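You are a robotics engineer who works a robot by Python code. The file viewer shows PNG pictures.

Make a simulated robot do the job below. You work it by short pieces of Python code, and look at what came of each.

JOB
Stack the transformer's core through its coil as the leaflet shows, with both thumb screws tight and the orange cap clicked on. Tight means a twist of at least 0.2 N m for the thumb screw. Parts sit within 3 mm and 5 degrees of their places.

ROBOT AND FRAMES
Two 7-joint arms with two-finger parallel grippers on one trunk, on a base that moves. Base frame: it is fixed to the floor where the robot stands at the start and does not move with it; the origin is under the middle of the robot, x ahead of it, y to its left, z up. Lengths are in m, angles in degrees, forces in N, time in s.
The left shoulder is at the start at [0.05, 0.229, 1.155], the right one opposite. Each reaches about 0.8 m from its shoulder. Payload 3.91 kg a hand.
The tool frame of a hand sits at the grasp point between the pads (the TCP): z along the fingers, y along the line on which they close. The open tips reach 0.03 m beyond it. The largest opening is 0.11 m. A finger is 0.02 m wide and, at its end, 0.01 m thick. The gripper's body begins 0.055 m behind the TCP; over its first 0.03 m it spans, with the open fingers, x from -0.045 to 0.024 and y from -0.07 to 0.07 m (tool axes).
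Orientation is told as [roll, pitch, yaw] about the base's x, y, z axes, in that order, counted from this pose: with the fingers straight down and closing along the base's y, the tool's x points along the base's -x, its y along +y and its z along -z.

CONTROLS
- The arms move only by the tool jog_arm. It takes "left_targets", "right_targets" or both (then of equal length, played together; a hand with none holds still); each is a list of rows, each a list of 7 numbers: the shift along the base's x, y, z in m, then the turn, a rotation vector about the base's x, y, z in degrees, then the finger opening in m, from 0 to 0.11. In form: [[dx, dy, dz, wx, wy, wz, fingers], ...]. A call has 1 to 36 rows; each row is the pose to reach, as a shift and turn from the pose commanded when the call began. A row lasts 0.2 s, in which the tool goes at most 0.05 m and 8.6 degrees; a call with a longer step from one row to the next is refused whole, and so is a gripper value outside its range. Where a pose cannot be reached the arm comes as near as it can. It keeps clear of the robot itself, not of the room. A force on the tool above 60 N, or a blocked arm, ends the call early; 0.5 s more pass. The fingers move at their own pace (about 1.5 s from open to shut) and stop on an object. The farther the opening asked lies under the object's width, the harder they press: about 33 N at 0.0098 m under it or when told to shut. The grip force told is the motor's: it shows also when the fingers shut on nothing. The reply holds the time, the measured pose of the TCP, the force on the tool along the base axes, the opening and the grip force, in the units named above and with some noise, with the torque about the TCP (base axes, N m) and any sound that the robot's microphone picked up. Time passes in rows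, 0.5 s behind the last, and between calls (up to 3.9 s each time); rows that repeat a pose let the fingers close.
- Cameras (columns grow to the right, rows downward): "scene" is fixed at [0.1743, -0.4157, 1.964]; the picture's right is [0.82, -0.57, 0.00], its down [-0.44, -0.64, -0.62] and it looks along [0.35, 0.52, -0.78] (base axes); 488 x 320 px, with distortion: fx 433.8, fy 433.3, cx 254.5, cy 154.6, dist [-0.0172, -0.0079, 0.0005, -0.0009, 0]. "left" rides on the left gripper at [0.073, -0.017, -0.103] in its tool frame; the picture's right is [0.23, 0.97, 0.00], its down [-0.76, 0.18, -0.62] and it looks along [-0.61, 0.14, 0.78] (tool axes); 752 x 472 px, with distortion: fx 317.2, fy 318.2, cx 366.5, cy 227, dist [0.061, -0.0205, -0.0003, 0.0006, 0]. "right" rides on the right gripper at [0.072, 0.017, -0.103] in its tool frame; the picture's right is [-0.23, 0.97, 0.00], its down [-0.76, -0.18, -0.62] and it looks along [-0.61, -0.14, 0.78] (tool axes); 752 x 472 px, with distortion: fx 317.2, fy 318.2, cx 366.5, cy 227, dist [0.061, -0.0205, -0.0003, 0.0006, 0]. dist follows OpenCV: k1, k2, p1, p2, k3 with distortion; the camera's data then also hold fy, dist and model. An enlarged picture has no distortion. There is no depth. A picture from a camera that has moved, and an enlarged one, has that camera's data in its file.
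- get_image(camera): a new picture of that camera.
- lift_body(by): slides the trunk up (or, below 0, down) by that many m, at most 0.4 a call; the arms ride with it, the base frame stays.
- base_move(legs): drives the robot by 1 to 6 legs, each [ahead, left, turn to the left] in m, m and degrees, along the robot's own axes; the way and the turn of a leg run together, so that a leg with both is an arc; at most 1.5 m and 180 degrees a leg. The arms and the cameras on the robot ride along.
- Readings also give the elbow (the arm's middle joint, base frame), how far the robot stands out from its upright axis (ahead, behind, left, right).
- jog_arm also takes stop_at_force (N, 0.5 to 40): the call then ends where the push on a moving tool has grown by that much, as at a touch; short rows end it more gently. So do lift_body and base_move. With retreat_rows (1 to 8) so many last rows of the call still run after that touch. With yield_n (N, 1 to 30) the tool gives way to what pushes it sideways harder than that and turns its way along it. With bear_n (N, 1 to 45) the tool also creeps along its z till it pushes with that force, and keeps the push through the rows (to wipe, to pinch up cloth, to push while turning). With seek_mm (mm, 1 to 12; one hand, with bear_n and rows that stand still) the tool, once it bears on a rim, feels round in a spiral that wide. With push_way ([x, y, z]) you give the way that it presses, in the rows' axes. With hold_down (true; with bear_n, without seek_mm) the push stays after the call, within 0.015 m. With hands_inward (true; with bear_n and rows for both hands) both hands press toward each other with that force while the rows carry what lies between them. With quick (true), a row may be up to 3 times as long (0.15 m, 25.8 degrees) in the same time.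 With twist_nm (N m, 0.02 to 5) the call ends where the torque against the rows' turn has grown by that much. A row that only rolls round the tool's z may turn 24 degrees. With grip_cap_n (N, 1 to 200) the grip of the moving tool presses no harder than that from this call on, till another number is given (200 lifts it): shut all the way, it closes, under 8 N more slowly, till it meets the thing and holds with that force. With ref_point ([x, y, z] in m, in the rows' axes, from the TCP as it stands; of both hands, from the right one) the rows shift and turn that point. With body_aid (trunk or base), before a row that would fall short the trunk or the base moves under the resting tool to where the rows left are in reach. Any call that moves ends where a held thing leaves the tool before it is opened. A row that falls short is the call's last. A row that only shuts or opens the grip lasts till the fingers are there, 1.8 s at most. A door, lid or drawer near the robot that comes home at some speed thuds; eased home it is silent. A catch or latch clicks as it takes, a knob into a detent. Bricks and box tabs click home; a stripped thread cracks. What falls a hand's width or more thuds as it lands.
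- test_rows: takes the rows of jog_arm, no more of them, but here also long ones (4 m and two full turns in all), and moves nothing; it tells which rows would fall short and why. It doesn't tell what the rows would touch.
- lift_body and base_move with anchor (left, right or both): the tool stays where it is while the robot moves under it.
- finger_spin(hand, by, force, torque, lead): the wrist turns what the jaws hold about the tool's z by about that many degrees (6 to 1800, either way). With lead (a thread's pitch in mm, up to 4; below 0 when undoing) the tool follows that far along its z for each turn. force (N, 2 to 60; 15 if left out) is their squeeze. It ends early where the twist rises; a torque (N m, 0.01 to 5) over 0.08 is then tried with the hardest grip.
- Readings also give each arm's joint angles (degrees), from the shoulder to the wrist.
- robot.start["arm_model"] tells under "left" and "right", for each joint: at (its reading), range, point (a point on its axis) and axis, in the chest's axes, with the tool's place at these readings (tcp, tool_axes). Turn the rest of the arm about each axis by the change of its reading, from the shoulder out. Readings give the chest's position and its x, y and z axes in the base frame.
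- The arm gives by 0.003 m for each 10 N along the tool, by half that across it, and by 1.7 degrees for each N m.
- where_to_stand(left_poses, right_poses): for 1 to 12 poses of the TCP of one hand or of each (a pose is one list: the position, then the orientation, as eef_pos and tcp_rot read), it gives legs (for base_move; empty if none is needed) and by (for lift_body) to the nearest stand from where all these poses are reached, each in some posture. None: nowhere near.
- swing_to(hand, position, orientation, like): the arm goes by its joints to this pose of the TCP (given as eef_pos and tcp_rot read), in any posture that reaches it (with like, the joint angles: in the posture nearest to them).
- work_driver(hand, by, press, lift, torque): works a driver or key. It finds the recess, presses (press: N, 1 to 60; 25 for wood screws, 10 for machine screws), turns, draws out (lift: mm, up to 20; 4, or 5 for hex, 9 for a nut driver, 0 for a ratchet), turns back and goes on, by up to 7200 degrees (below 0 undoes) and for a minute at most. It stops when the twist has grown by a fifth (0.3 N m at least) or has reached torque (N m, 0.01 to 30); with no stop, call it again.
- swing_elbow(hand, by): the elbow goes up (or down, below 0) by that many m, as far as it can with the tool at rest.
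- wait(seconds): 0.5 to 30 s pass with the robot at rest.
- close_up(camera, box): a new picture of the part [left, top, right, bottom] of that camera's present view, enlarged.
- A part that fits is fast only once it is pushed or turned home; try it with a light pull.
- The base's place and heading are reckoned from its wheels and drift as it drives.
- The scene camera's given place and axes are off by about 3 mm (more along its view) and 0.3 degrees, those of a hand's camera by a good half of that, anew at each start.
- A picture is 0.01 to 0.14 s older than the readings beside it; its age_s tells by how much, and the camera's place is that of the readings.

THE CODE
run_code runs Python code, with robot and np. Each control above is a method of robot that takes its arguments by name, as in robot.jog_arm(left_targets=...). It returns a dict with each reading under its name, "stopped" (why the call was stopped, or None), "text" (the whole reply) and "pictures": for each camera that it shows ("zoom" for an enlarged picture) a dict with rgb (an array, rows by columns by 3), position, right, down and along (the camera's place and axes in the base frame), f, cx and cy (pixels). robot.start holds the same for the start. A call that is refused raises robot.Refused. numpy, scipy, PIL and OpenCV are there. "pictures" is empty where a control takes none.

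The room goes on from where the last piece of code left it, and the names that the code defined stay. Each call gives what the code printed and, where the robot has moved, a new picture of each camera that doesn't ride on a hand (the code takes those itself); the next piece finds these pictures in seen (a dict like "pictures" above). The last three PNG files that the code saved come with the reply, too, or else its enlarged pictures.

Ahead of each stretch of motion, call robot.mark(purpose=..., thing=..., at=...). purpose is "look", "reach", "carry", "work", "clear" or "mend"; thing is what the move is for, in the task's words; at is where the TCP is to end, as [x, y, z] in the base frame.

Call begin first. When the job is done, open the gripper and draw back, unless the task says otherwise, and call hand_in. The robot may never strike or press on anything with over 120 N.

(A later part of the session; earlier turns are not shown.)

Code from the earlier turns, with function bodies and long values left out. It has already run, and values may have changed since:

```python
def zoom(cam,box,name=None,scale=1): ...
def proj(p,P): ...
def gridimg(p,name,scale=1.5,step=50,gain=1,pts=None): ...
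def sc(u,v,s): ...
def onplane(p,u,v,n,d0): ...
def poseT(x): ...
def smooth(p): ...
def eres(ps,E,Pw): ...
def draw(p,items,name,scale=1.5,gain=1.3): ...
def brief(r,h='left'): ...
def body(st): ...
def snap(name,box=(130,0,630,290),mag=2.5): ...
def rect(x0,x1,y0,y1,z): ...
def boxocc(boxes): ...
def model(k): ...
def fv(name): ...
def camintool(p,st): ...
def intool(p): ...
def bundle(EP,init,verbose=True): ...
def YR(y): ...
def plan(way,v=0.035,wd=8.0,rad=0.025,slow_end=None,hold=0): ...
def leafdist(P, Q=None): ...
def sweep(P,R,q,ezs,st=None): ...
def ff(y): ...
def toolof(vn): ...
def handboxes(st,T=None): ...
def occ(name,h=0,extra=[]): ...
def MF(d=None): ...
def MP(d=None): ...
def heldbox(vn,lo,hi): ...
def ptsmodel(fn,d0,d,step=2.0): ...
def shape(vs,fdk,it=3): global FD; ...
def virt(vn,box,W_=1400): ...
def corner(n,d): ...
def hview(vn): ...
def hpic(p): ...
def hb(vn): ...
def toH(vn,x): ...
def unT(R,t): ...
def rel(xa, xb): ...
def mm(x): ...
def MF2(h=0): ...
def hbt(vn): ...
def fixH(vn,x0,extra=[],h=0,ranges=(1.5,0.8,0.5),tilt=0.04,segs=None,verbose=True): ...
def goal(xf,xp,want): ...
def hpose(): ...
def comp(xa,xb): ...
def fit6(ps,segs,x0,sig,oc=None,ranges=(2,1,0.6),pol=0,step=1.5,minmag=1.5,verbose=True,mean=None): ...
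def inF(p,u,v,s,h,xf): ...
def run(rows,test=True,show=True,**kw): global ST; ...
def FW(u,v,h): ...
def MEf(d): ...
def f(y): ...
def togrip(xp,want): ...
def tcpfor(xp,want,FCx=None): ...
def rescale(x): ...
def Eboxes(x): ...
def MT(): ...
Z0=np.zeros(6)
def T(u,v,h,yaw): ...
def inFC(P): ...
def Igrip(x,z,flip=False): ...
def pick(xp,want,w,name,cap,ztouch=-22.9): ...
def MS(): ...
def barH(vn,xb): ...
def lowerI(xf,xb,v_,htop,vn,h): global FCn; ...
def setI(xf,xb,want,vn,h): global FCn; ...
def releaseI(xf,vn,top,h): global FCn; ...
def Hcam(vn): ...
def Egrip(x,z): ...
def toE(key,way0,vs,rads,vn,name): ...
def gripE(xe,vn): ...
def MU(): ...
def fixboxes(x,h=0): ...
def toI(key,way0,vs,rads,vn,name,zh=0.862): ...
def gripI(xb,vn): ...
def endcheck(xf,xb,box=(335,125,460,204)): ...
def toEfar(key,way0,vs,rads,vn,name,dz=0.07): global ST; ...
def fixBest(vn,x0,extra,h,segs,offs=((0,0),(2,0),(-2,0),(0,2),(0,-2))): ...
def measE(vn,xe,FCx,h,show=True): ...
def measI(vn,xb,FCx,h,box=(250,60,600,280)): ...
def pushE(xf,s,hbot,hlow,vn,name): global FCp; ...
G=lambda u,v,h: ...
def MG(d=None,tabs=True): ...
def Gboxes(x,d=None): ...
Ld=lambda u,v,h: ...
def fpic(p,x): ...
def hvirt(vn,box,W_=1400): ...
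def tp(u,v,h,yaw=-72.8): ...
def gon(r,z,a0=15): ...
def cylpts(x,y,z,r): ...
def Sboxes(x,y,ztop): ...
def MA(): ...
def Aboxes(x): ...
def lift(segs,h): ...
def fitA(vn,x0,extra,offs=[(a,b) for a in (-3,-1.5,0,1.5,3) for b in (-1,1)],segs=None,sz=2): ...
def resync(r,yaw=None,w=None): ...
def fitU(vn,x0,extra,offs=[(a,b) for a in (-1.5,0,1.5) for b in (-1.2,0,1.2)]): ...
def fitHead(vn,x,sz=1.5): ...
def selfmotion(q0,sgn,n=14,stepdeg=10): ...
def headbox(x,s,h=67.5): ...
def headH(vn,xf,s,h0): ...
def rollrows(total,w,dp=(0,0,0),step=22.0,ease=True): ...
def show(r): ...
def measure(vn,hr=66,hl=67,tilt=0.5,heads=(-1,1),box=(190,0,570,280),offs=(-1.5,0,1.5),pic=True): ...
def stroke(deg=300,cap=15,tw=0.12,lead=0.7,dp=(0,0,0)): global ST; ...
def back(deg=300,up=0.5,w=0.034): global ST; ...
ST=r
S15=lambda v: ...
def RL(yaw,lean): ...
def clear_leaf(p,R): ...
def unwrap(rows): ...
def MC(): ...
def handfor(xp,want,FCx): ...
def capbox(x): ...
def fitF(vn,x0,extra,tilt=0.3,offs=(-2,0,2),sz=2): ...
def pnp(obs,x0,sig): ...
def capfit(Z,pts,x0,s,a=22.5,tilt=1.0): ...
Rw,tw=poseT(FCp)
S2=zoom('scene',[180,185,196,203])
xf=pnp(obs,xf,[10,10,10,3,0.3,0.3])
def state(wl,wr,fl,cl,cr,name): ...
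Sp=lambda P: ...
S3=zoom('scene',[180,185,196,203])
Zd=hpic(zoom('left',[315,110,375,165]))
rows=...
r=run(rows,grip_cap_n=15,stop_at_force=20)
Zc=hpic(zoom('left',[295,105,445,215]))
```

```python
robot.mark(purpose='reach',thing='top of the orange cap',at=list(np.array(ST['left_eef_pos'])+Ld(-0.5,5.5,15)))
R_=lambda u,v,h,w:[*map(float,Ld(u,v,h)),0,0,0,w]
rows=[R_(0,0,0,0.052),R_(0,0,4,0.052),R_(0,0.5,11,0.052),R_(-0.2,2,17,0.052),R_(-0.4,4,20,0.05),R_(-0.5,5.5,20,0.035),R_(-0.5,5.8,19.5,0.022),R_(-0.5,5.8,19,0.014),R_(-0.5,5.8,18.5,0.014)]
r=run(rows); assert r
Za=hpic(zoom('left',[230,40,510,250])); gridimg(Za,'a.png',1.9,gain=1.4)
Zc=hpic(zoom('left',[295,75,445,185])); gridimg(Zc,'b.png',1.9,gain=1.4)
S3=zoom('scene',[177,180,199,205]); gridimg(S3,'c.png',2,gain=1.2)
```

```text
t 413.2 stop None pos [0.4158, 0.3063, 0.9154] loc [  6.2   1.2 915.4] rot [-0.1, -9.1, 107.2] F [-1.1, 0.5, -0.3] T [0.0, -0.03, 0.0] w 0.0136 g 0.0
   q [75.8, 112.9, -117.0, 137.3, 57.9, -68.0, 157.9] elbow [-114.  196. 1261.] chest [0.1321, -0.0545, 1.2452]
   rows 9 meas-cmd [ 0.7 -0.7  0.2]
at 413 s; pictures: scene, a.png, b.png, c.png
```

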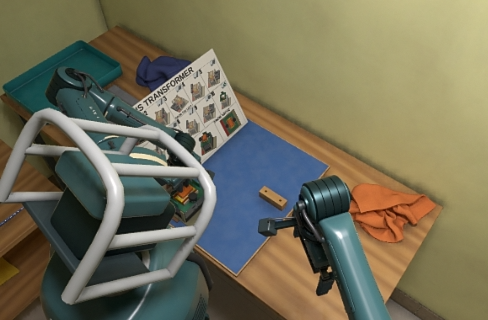

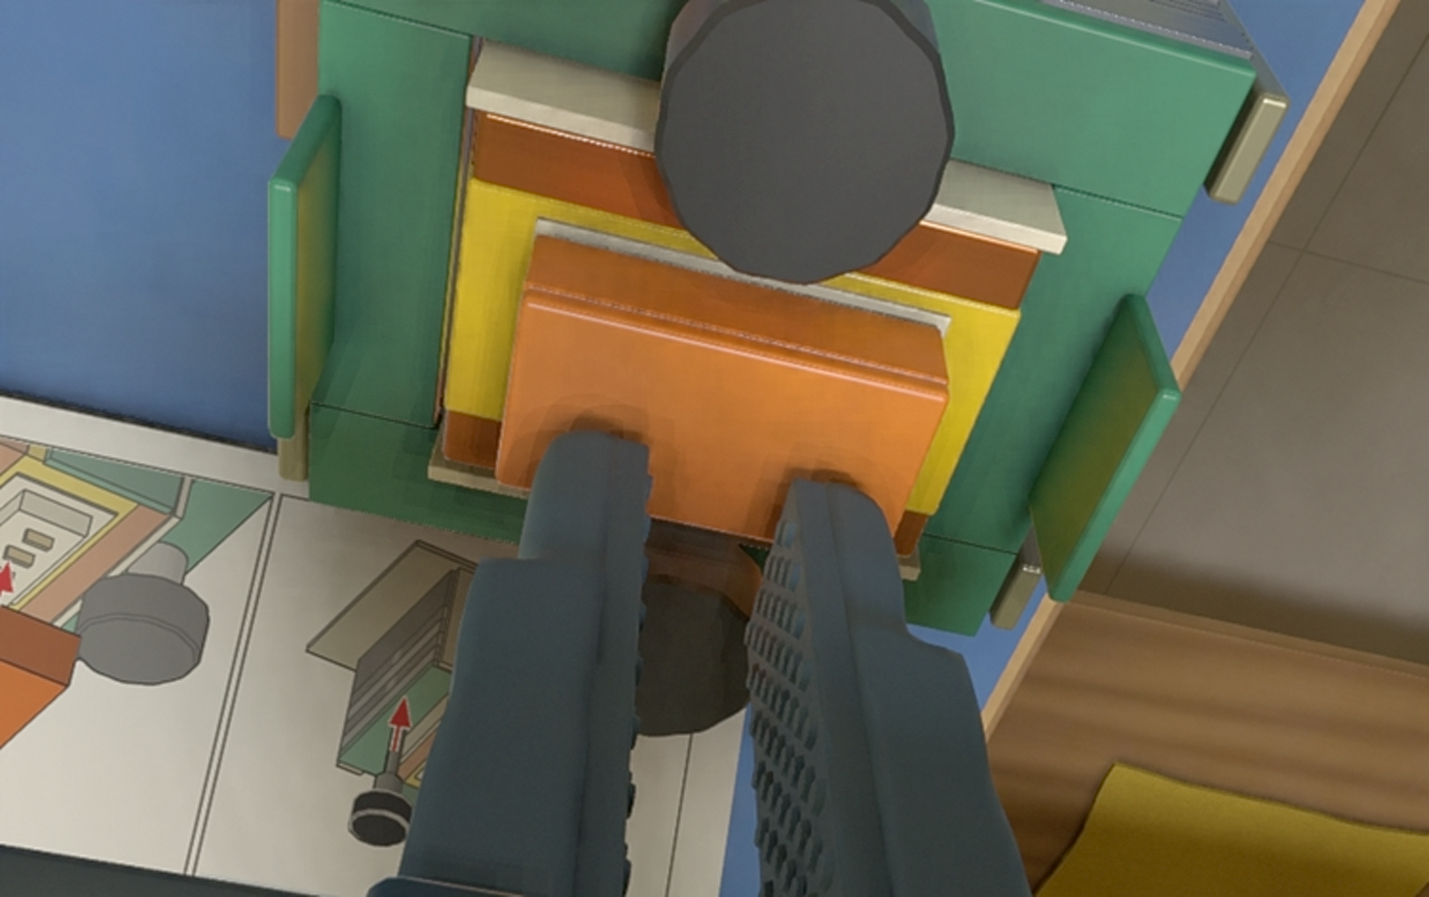

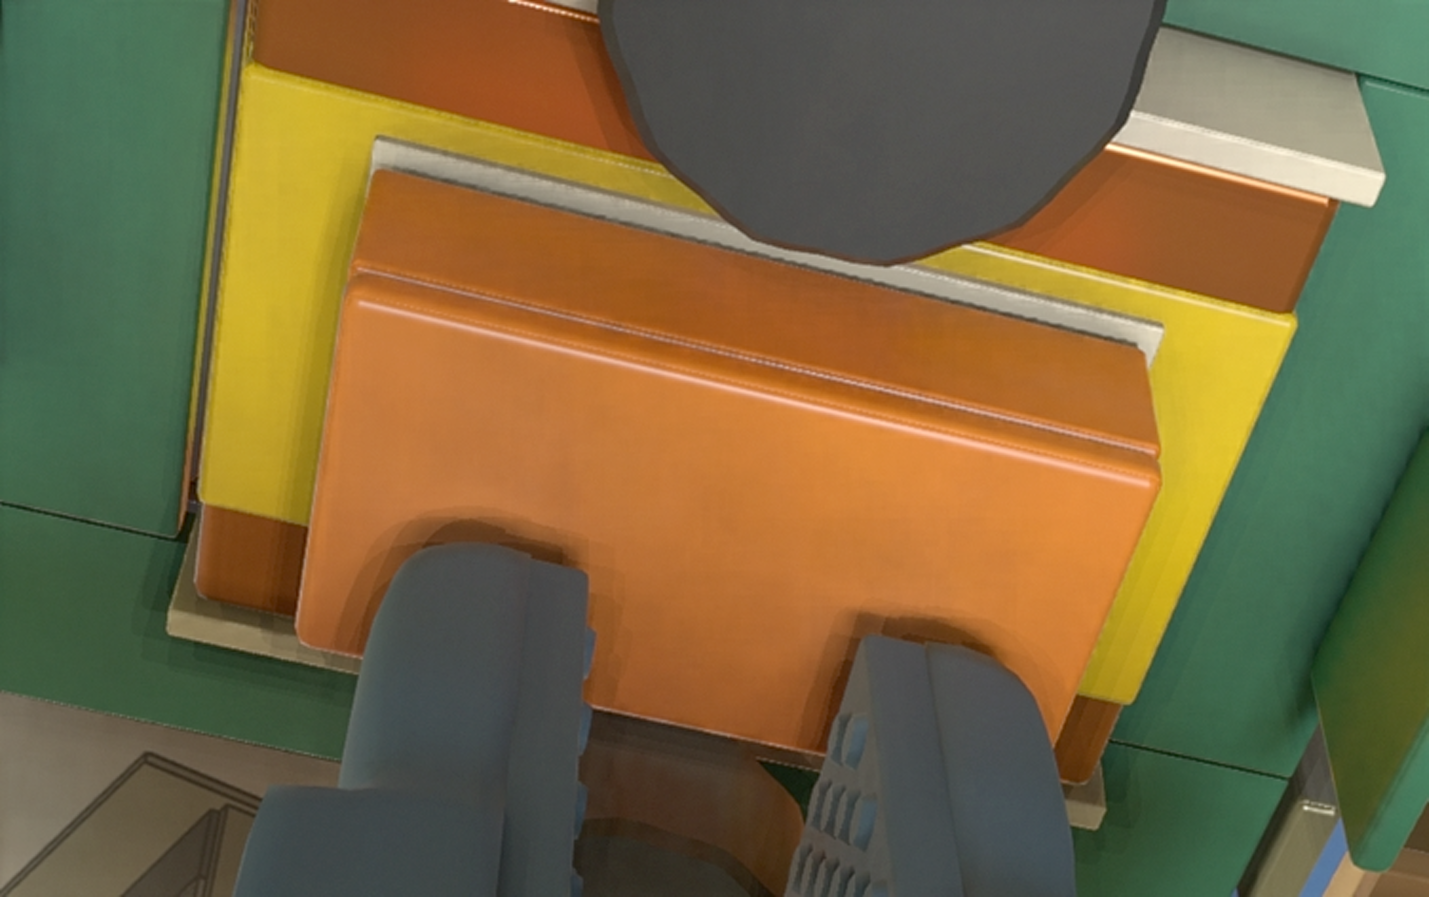

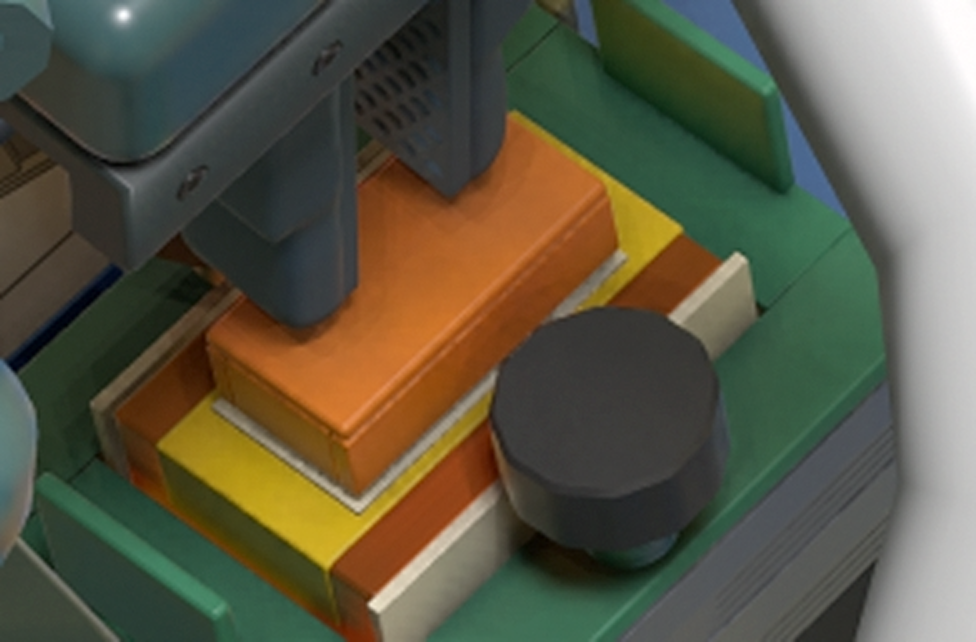

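```python
robot.mark(purpose='work',thing='press the orange cap until it clicks',at=list(np.array(ST['left_eef_pos'])-[0,0,0.0056]))
r=run([[0,0,-0.0015*(i+1),0,0,0,0.014] for i in range(9)],stop_at_force=42); assert r
Zc=hpic(zoom('left',[295,75,445,185])); gridimg(Zc,'b.png',1.9,gain=1.4)
S3=zoom('scene',[177,180,199,205]); gridimg(S3,'c.png',2,gain=1.2)
```

```text
Traceback (most recent call last):
  File "code184", line 2, in <module>
    r=run([[0,0,-0.0015*(i+1),0,0,0,0.014] for i in range(9)],stop_at_force=42); assert r
  File "code44", line 9, in run
    r=robot.jog_arm(left_targets=rows,**kw); ST=r; last=np.array(rows[-1],float)
Refused: 42 is not a number from 0.5 to 40
at 413 s; pictures: scene
```

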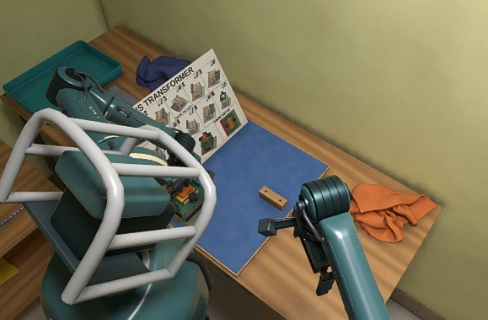

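```python
r=run([[0,0,-0.0015*(i+1),0,0,0,0.014] for i in range(9)],stop_at_force=40); assert r
Zc=hpic(zoom('left',[295,75,445,185])); gridimg(Zc,'b.png',1.9,gain=1.4)
S3=zoom('scene',[177,180,199,205]); gridimg(S3,'c.png',2,gain=1.2)
```

```text
t 415.2 stop None pos [0.4144, 0.306, 0.908] loc [  4.7   1.3 908. ] rot [-0.1, -9.2, 107.2] F [-3.4, 3.0, 22.0] T [0.01, 0.07, -0.06] w 0.0136 g 0.1
   q [75.3, 111.8, -118.0, 136.4, 56.9, -66.9, 158.8] elbow [-107.  195. 1262.] chest [0.1307, -0.0556, 1.2454]
   rows 9 meas-cmd [-0.7 -1.   6.3]
   NOTE ['heard: snap']
at 415 s; pictures: scene, b.png, c.png
```

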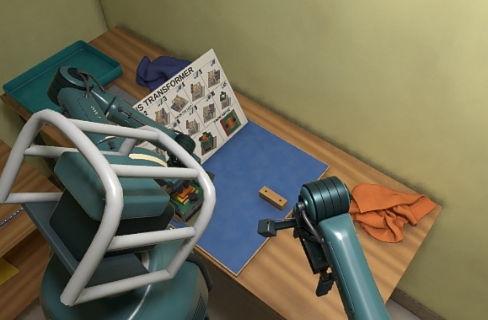

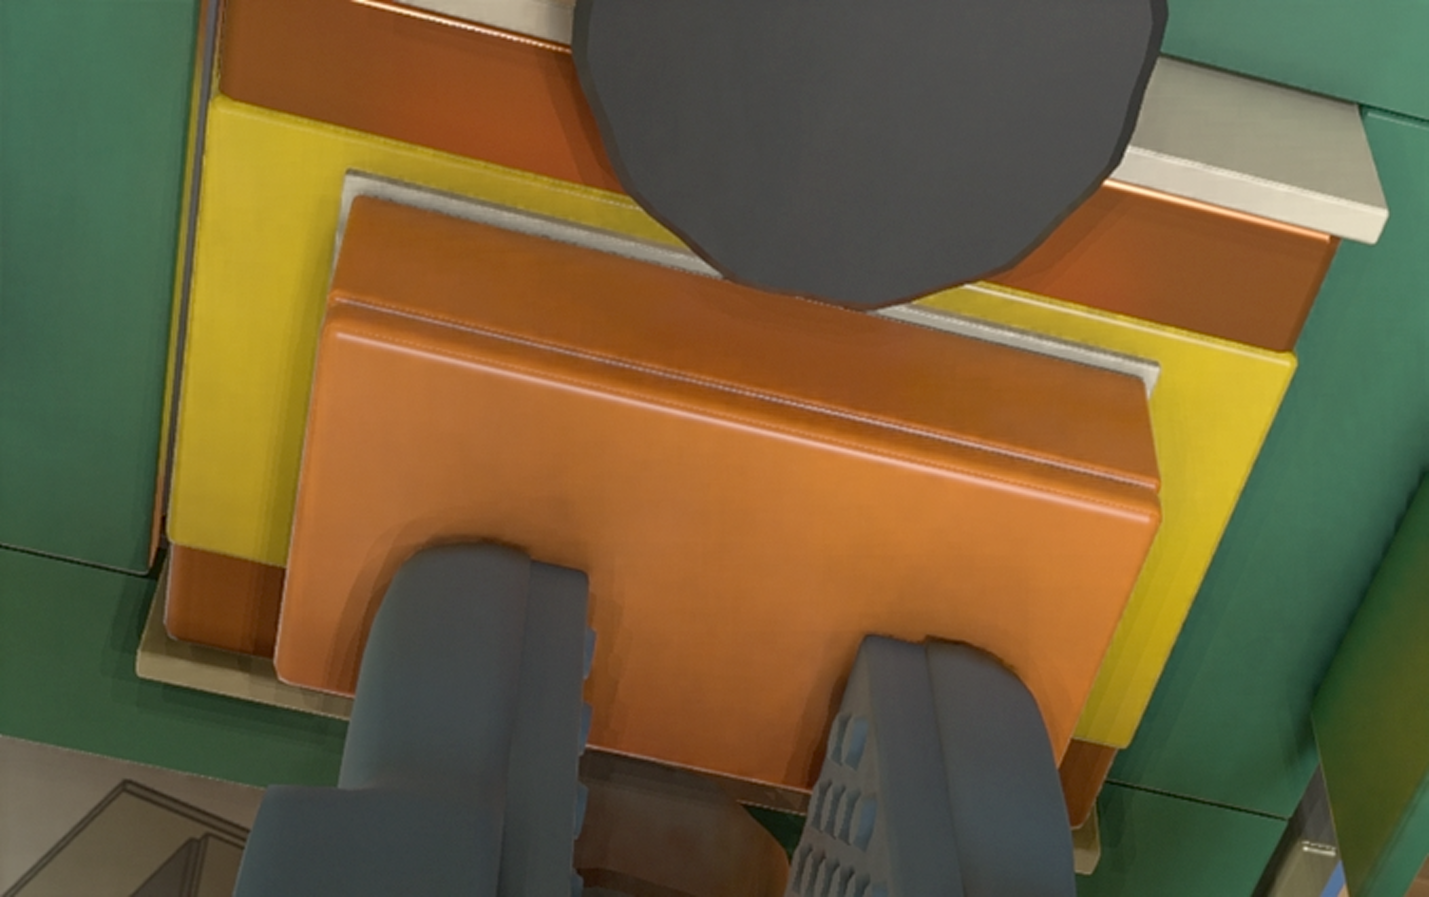

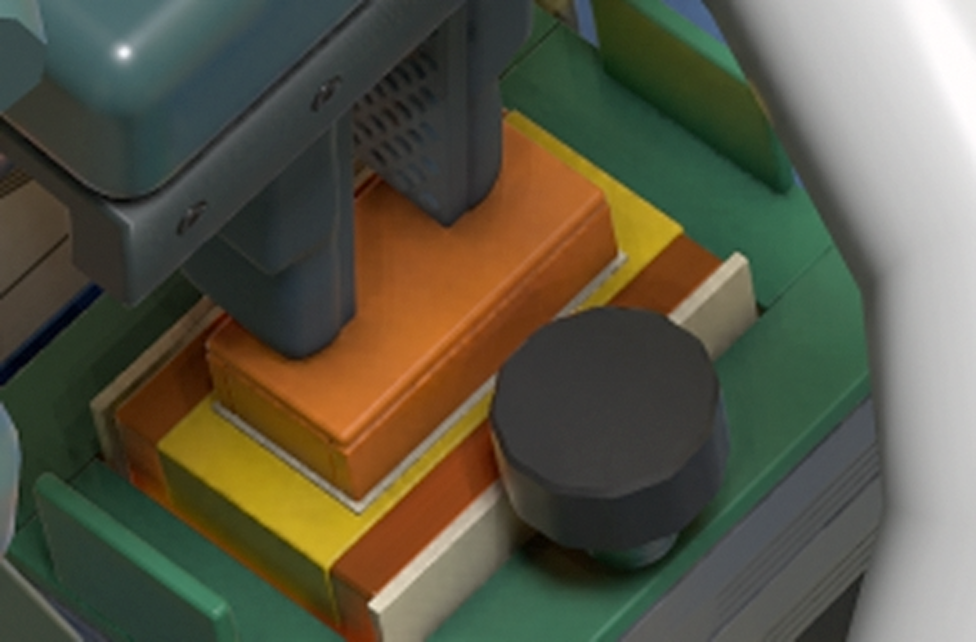

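```python
r=run([[0,0,-0.0015,0,0,0,0.014],[0,0,-0.003,0,0,0,0.014]]); assert r
Zc=hpic(zoom('left',[295,75,445,185])); gridimg(Zc,'a.png',1.9,gain=1.4)
robot.mark(purpose='clear',thing='lift off the orange cap',at=list(np.array(ST['left_eef_pos'])+[0,0,0.008]))
r=run([[0,0,0.003*(i+1),0,0,0,0.014] for i in range(6)]); assert r
r=robot.wait(seconds=6); ST=r; print([l for l in r['text'].split('\n') if 'heard' in l or 'left_mean' in l])
Zc=hpic(zoom('left',[295,75,445,185])); gridimg(Zc,'b.png',1.9,gain=1.4)
S3=zoom('scene',[177,180,199,205]); gridimg(S3,'c.png',2,gain=1.2)
```

```text
t 415.9 stop None pos [0.4143, 0.3059, 0.9079] loc [  4.6   1.2 907.9] rot [-0.1, -9.2, 107.3] F [-4.0, 4.5, 34.2] T [0.0, 0.06, -0.04] w 0.0136 g 0.0
   q [75.3, 111.7, -118.1, 136.4, 56.8, -66.9, 159.0] elbow [-107.  195. 1262.] chest [0.1309, -0.0559, 1.2448]
   rows 2 meas-cmd [-0.8 -1.1  9.2]
t 417.5 stop None pos [0.4155, 0.3061, 0.917] loc [  5.8   1.1 917. ] rot [-0.1, -9.1, 107.1] F [0.9, -0.4, -0.5] T [0.0, 0.02, 0.01] w 0.0136 g 0.0
   q [76.5, 113.5, -117.0, 137.6, 58.2, -68.6, 157.3] elbow [-115.  198. 1262.] chest [0.1329, -0.0542, 1.2451]
   rows 6 meas-cmd [ 0.4 -0.9  0.3]
['left_mean force: [-0.14, 0.08, 0.03]']
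at 424 s; pictures: scene, a.png, b.png, c.png
```

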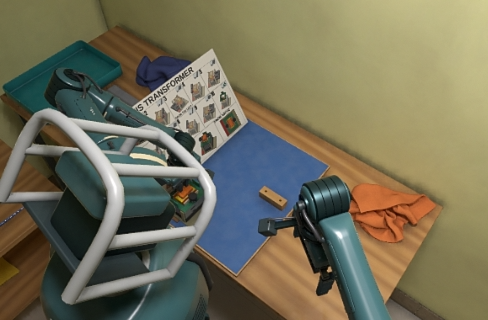

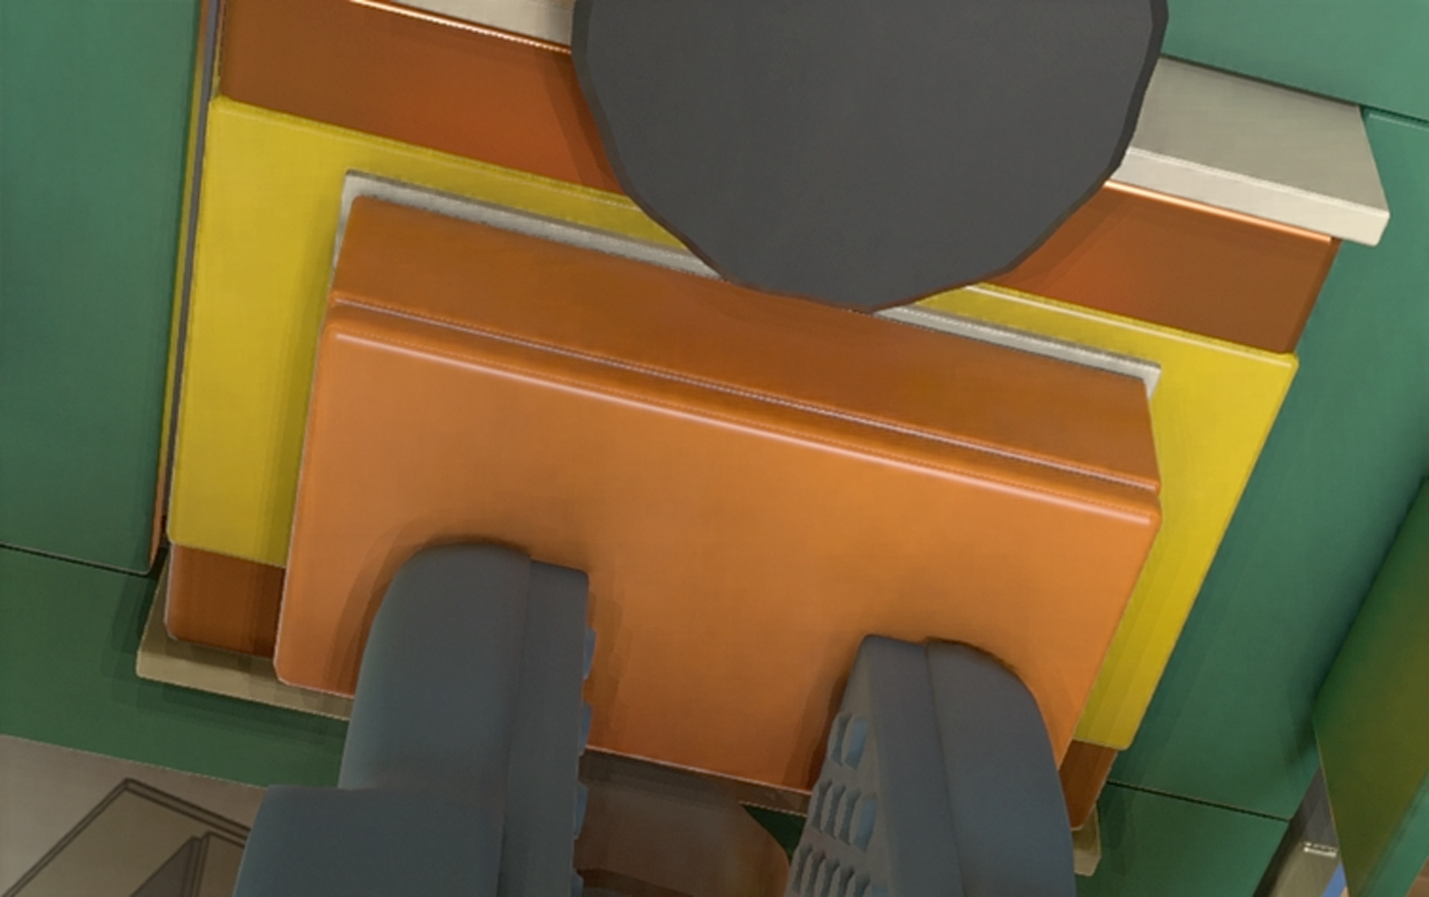

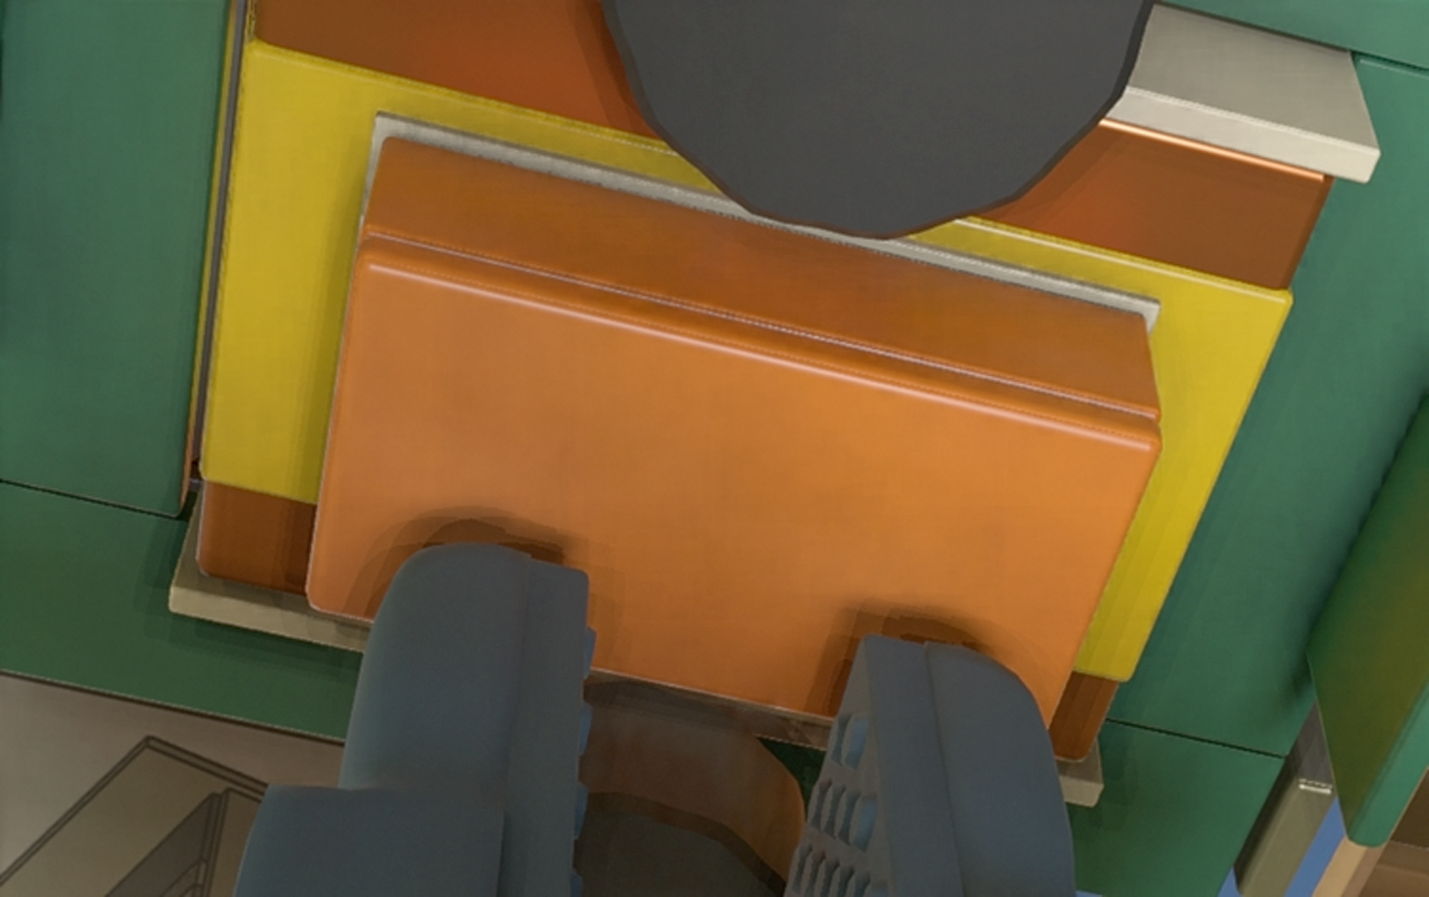

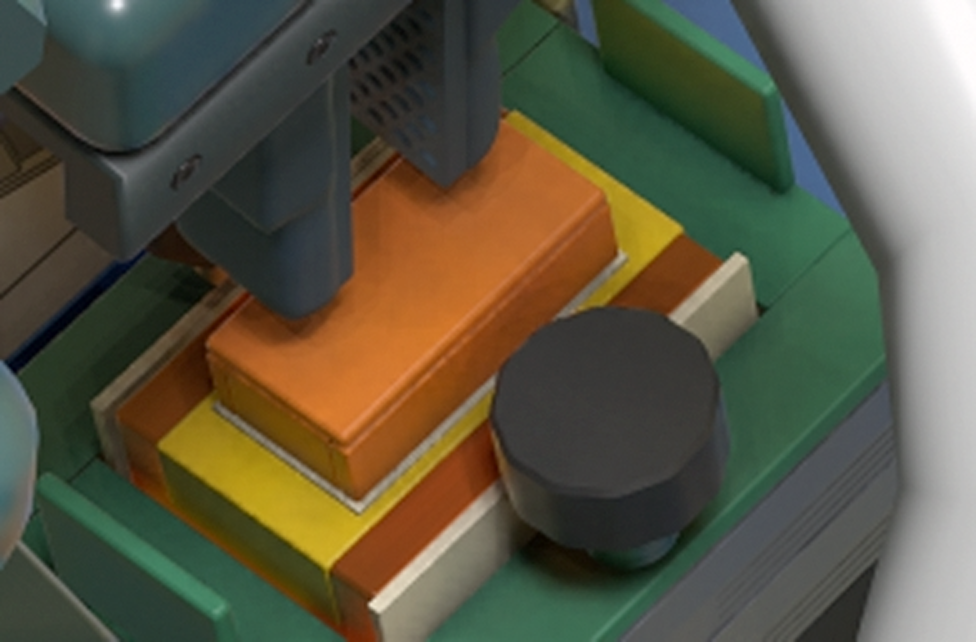

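```python
obs=[(Zc,1.9,(23.1,-12,48.5),(377,113)),(Zc,1.9,(-23.1,-12,48.5),(1162,301)),(Zc,1.9,(-31.6,-23.5,48.3),(1380,152))]
x0=rel(np.array([0,0.0034,0.1035,89.9,0.3,-9.2]),Z0); x=pnp(obs,x0,[3,3,3,3,0.15,0.15]); T_=mm(rel(x,Z0)); print('tcp now',T_)
du,dv,dh=0.4-T_[0],-2.3-T_[1],84.3-T_[2]; print(du,dv,dh)
robot.mark(purpose='reach',thing='ends of the orange cap, for a light pull',at=list(np.array(ST['left_eef_pos'])+Ld(du,dv,dh)))
rows=[R_(0,-1.5,0,0.027),R_(du*0.5,-3.5,0,0.04),R_(du,dv,-0.5,0.053),R_(du,dv,-3,0.053),R_(du,dv,dh*0.4,0.053),R_(du,dv,dh*0.65,0.053),R_(du,dv,dh*0.87,0.053),R_(du,dv,dh,0.053)]
r=run(rows,stop_at_force=4); assert r
Zc=hpic(zoom('left',[295,105,445,215])); gridimg(Zc,'b.png',1.9,gain=1.4)
```

```text
pnp res mm 0.16
tcp now [ -0.06   3.61 103.12  90.2    0.25  -9.21]
0.46 -5.91 -18.820000000000007
t 425.5 stop None pos [0.4175, 0.3009, 0.8987] loc [  6.2  -4.5 898.7] rot [0.1, -9.0, 107.1] F [-0.4, 0.1, 0.5] T [0.0, 0.0, -0.01] w 0.0532 g 0.1
   q [75.8, 109.1, -120.3, 135.6, 55.3, -65.9, 161.4] elbow [ -96.  190. 1255.] chest [0.1329, -0.0542, 1.2451]
   rows 8 meas-cmd [ 0.3 -0.6  0.9]
at 425 s; pictures: scene, b.png
```

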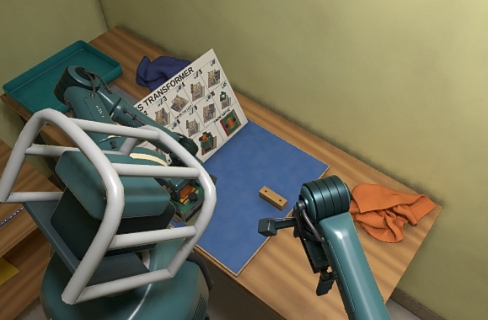

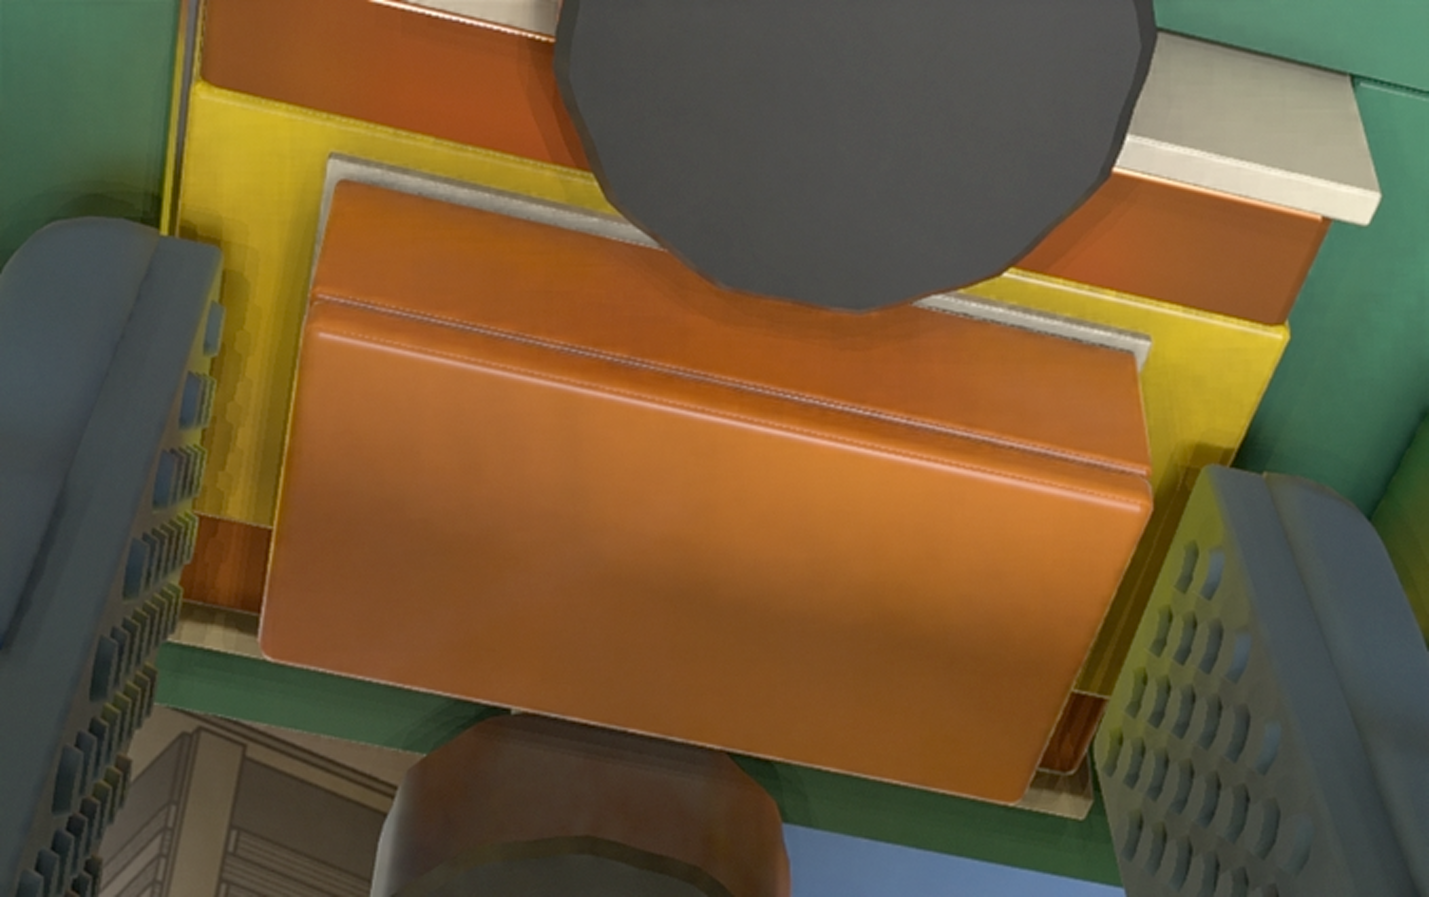

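```python
robot.mark(purpose='work',thing='try the orange cap with a light pull',at=list(ST['left_eef_pos']))
def rep(k,r): print(k,'t',r['time'],'mean',r.get('left_mean force'),'T',r['left_torque'],'w',r['left_gripper_width'],'g',r['left_gripper_force'],[l for l in r['text'].split('\n') if 'heard' in l])
r=run([[0,0,0,0,0,0,0.03]]*3,grip_cap_n=7,show=False); rep('grip',r)
Zc=hpic(zoom('left',[295,105,445,215])); gridimg(Zc,'a.png',1.9,gain=1.4)
if 'heard' not in r['text']:
    for k in range(5):
        r=run([[0,0,0.0003,0,0,0,0.03]]*3,show=False); rep(k,r)
        if 'heard' in r['text'] or r['left_mean force'][2]<-1.6: break
Zc=hpic(zoom('left',[295,105,445,215])); gridimg(Zc,'b.png',1.9,gain=1.4)
```

```text
grip t 427.0 mean [-0.19, -0.07, 0.16] T [-0.04, 0.0, 0.01] w 0.0447 g 6.2 []
0 t 427.7 mean [-0.56, 0.33, 0.11] T [-0.02, -0.01, -0.01] w 0.0447 g 6.9 []
1 t 428.4 mean [-0.37, -0.49, -0.02] T [0.0, -0.01, -0.02] w 0.0447 g 6.5 []
2 t 429.1 mean [0.23, 0.25, 0.13] T [0.02, 0.0, 0.02] w 0.0447 g 6.4 []
3 t 429.8 mean [-0.19, -0.55, 0.45] T [-0.02, 0.0, 0.01] w 0.0447 g 6.9 ['heard: pop']
at 430 s; pictures: scene, a.png, b.png
```

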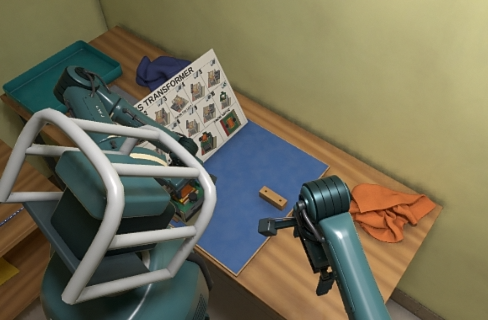

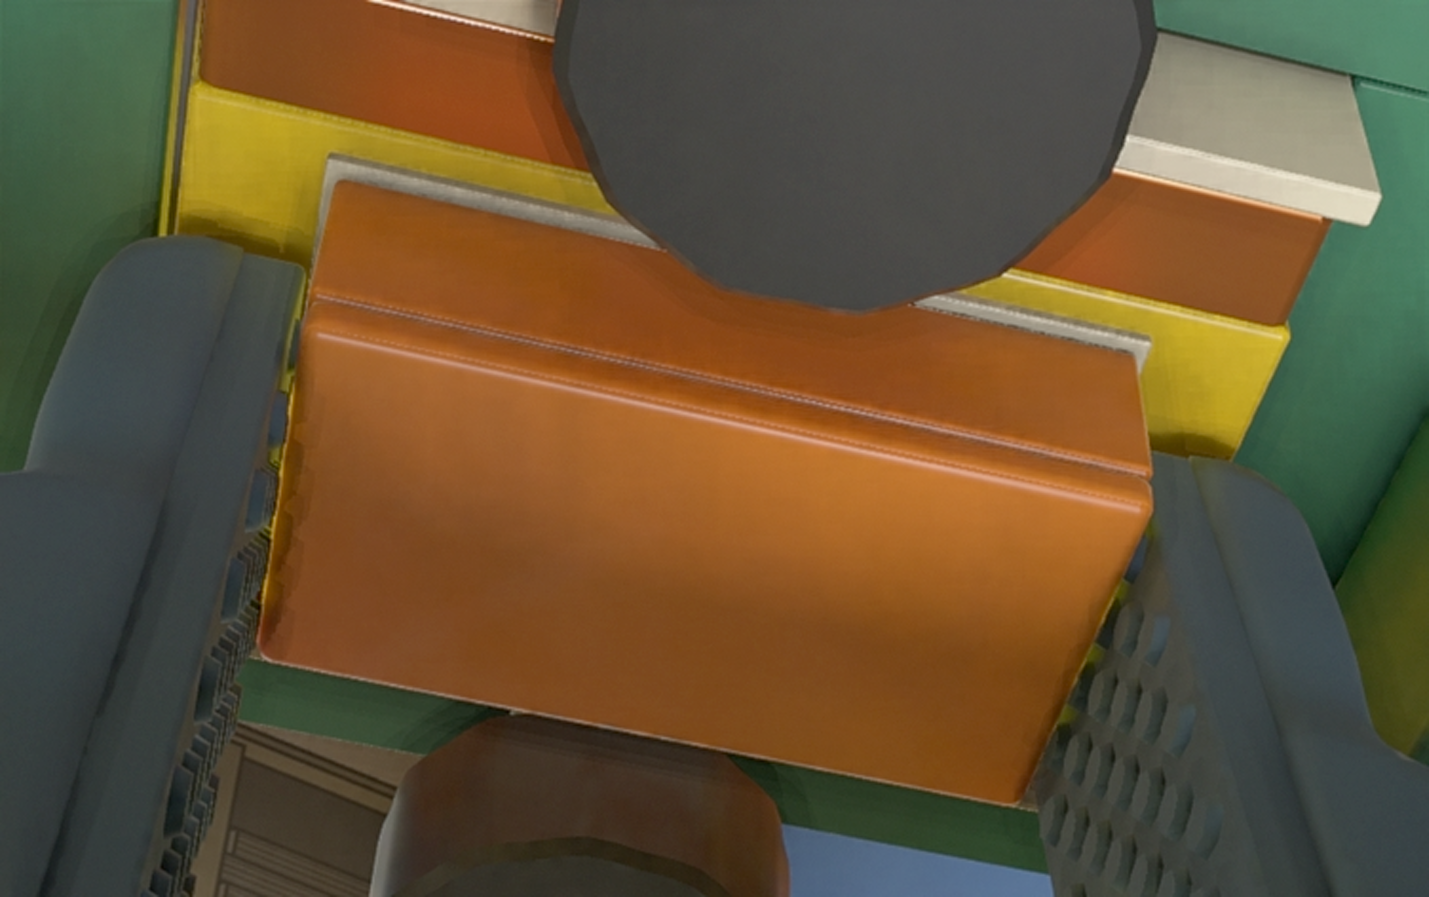

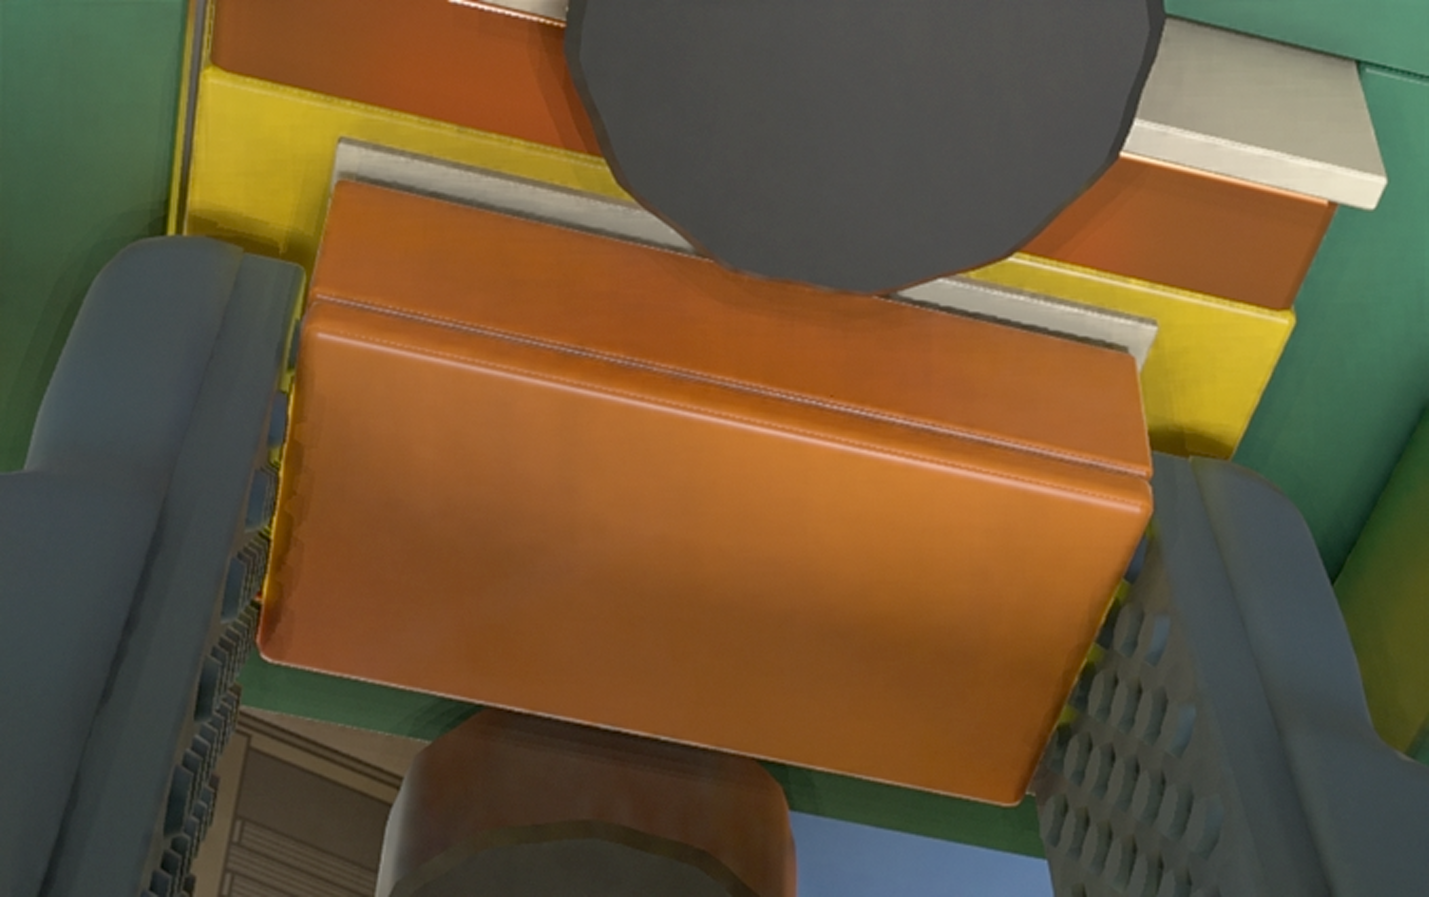

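```python
robot.mark(purpose='mend',thing='lift the orange cap clear and press it home again',at=list(np.array(ST['left_eef_pos'])-[0,0,0.002]))
w=0.03
rows=[R_(0,0,0,w)]*2+[R_(0,0,2,w),R_(-0.2,0,4,w),R_(-0.4,0,6,w),R_(-0.4,0,4.5,w),R_(-0.4,0,3,w),R_(-0.4,0,1.5,w),R_(-0.4,0,0,w)]
r=run(rows,grip_cap_n=25,stop_at_force=20); assert r
Zc=hpic(zoom('left',[295,105,445,215])); gridimg(Zc,'a.png',1.9,gain=1.4)
if not r['stopped'] and r['left_contact_force'][2]<3:
    robot.mark(purpose='work',thing='press the orange cap until it clicks',at=list(np.array(ST['left_eef_pos'])-[0,0,0.002]))
    r=run([R_(0,0,-1.3*(i+1),w) for i in range(6)],stop_at_force=40); assert r
    if 'snap' in r['text'] and 'pop' not in r['text'] and not r['stopped']:
        up=max(1.2,(r['left_contact_force'][2]-7)/3.8); print('up',up)
        r=run([R_(0,0,up/2,w),R_(0,0,up,w),R_(0,0,up,0.05),R_(0,0,up+2,0.05)]); assert r
    Zc=hpic(zoom('left',[295,105,445,215])); gridimg(Zc,'b.png',1.9,gain=1.4)
```

```text
t 431.9 stop None pos [0.4178, 0.3016, 0.8992] loc [  6.7  -3.9 899.2] rot [0.0, -8.9, 107.1] F [0.1, -1.7, 0.9] T [-0.03, -0.04, 0.0] w 0.0441 g 25.4
   q [75.5, 109.6, -119.9, 135.8, 55.5, -65.7, 161.1] elbow [ -95.  191. 1256.] chest [0.1331, -0.0544, 1.2451]
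   rows 9 meas-cmd [0.9 0.2 0.2]
t 433.5 stop None pos [0.4179, 0.3006, 0.8988] loc [  6.5  -4.9 898.8] rot [0.0, -9.1, 107.1] F [0.6, 4.1, 23.4] T [-0.1, 0.06, -0.02] w 0.0441 g 25.3
   q [75.3, 108.8, -120.0, 135.4, 55.3, -65.6, 161.6] elbow [ -94.  190. 1256.] chest [0.1307, -0.0554, 1.2438]
   rows 6 meas-cmd [ 1.  -0.8  7.6]
   NOTE ['heard: snap']
up 4.315789473684211
t 434.7 stop None pos [0.4176, 0.301, 0.8984] loc [  6.3  -4.4 898.4] rot [0.3, -8.9, 107.0] F [-0.4, 0.2, 0.6] T [-0.02, 0.02, -0.01] w 0.0507 g 0.1
   q [75.1, 109.2, -119.8, 135.4, 55.9, -65.3, 161.0] elbow [ -96.  193. 1254.] chest [0.1321, -0.0538, 1.2447]
   rows 4 meas-cmd [ 0.7 -0.4  0.8]
at 435 s; pictures: scene, a.png, b.png
```

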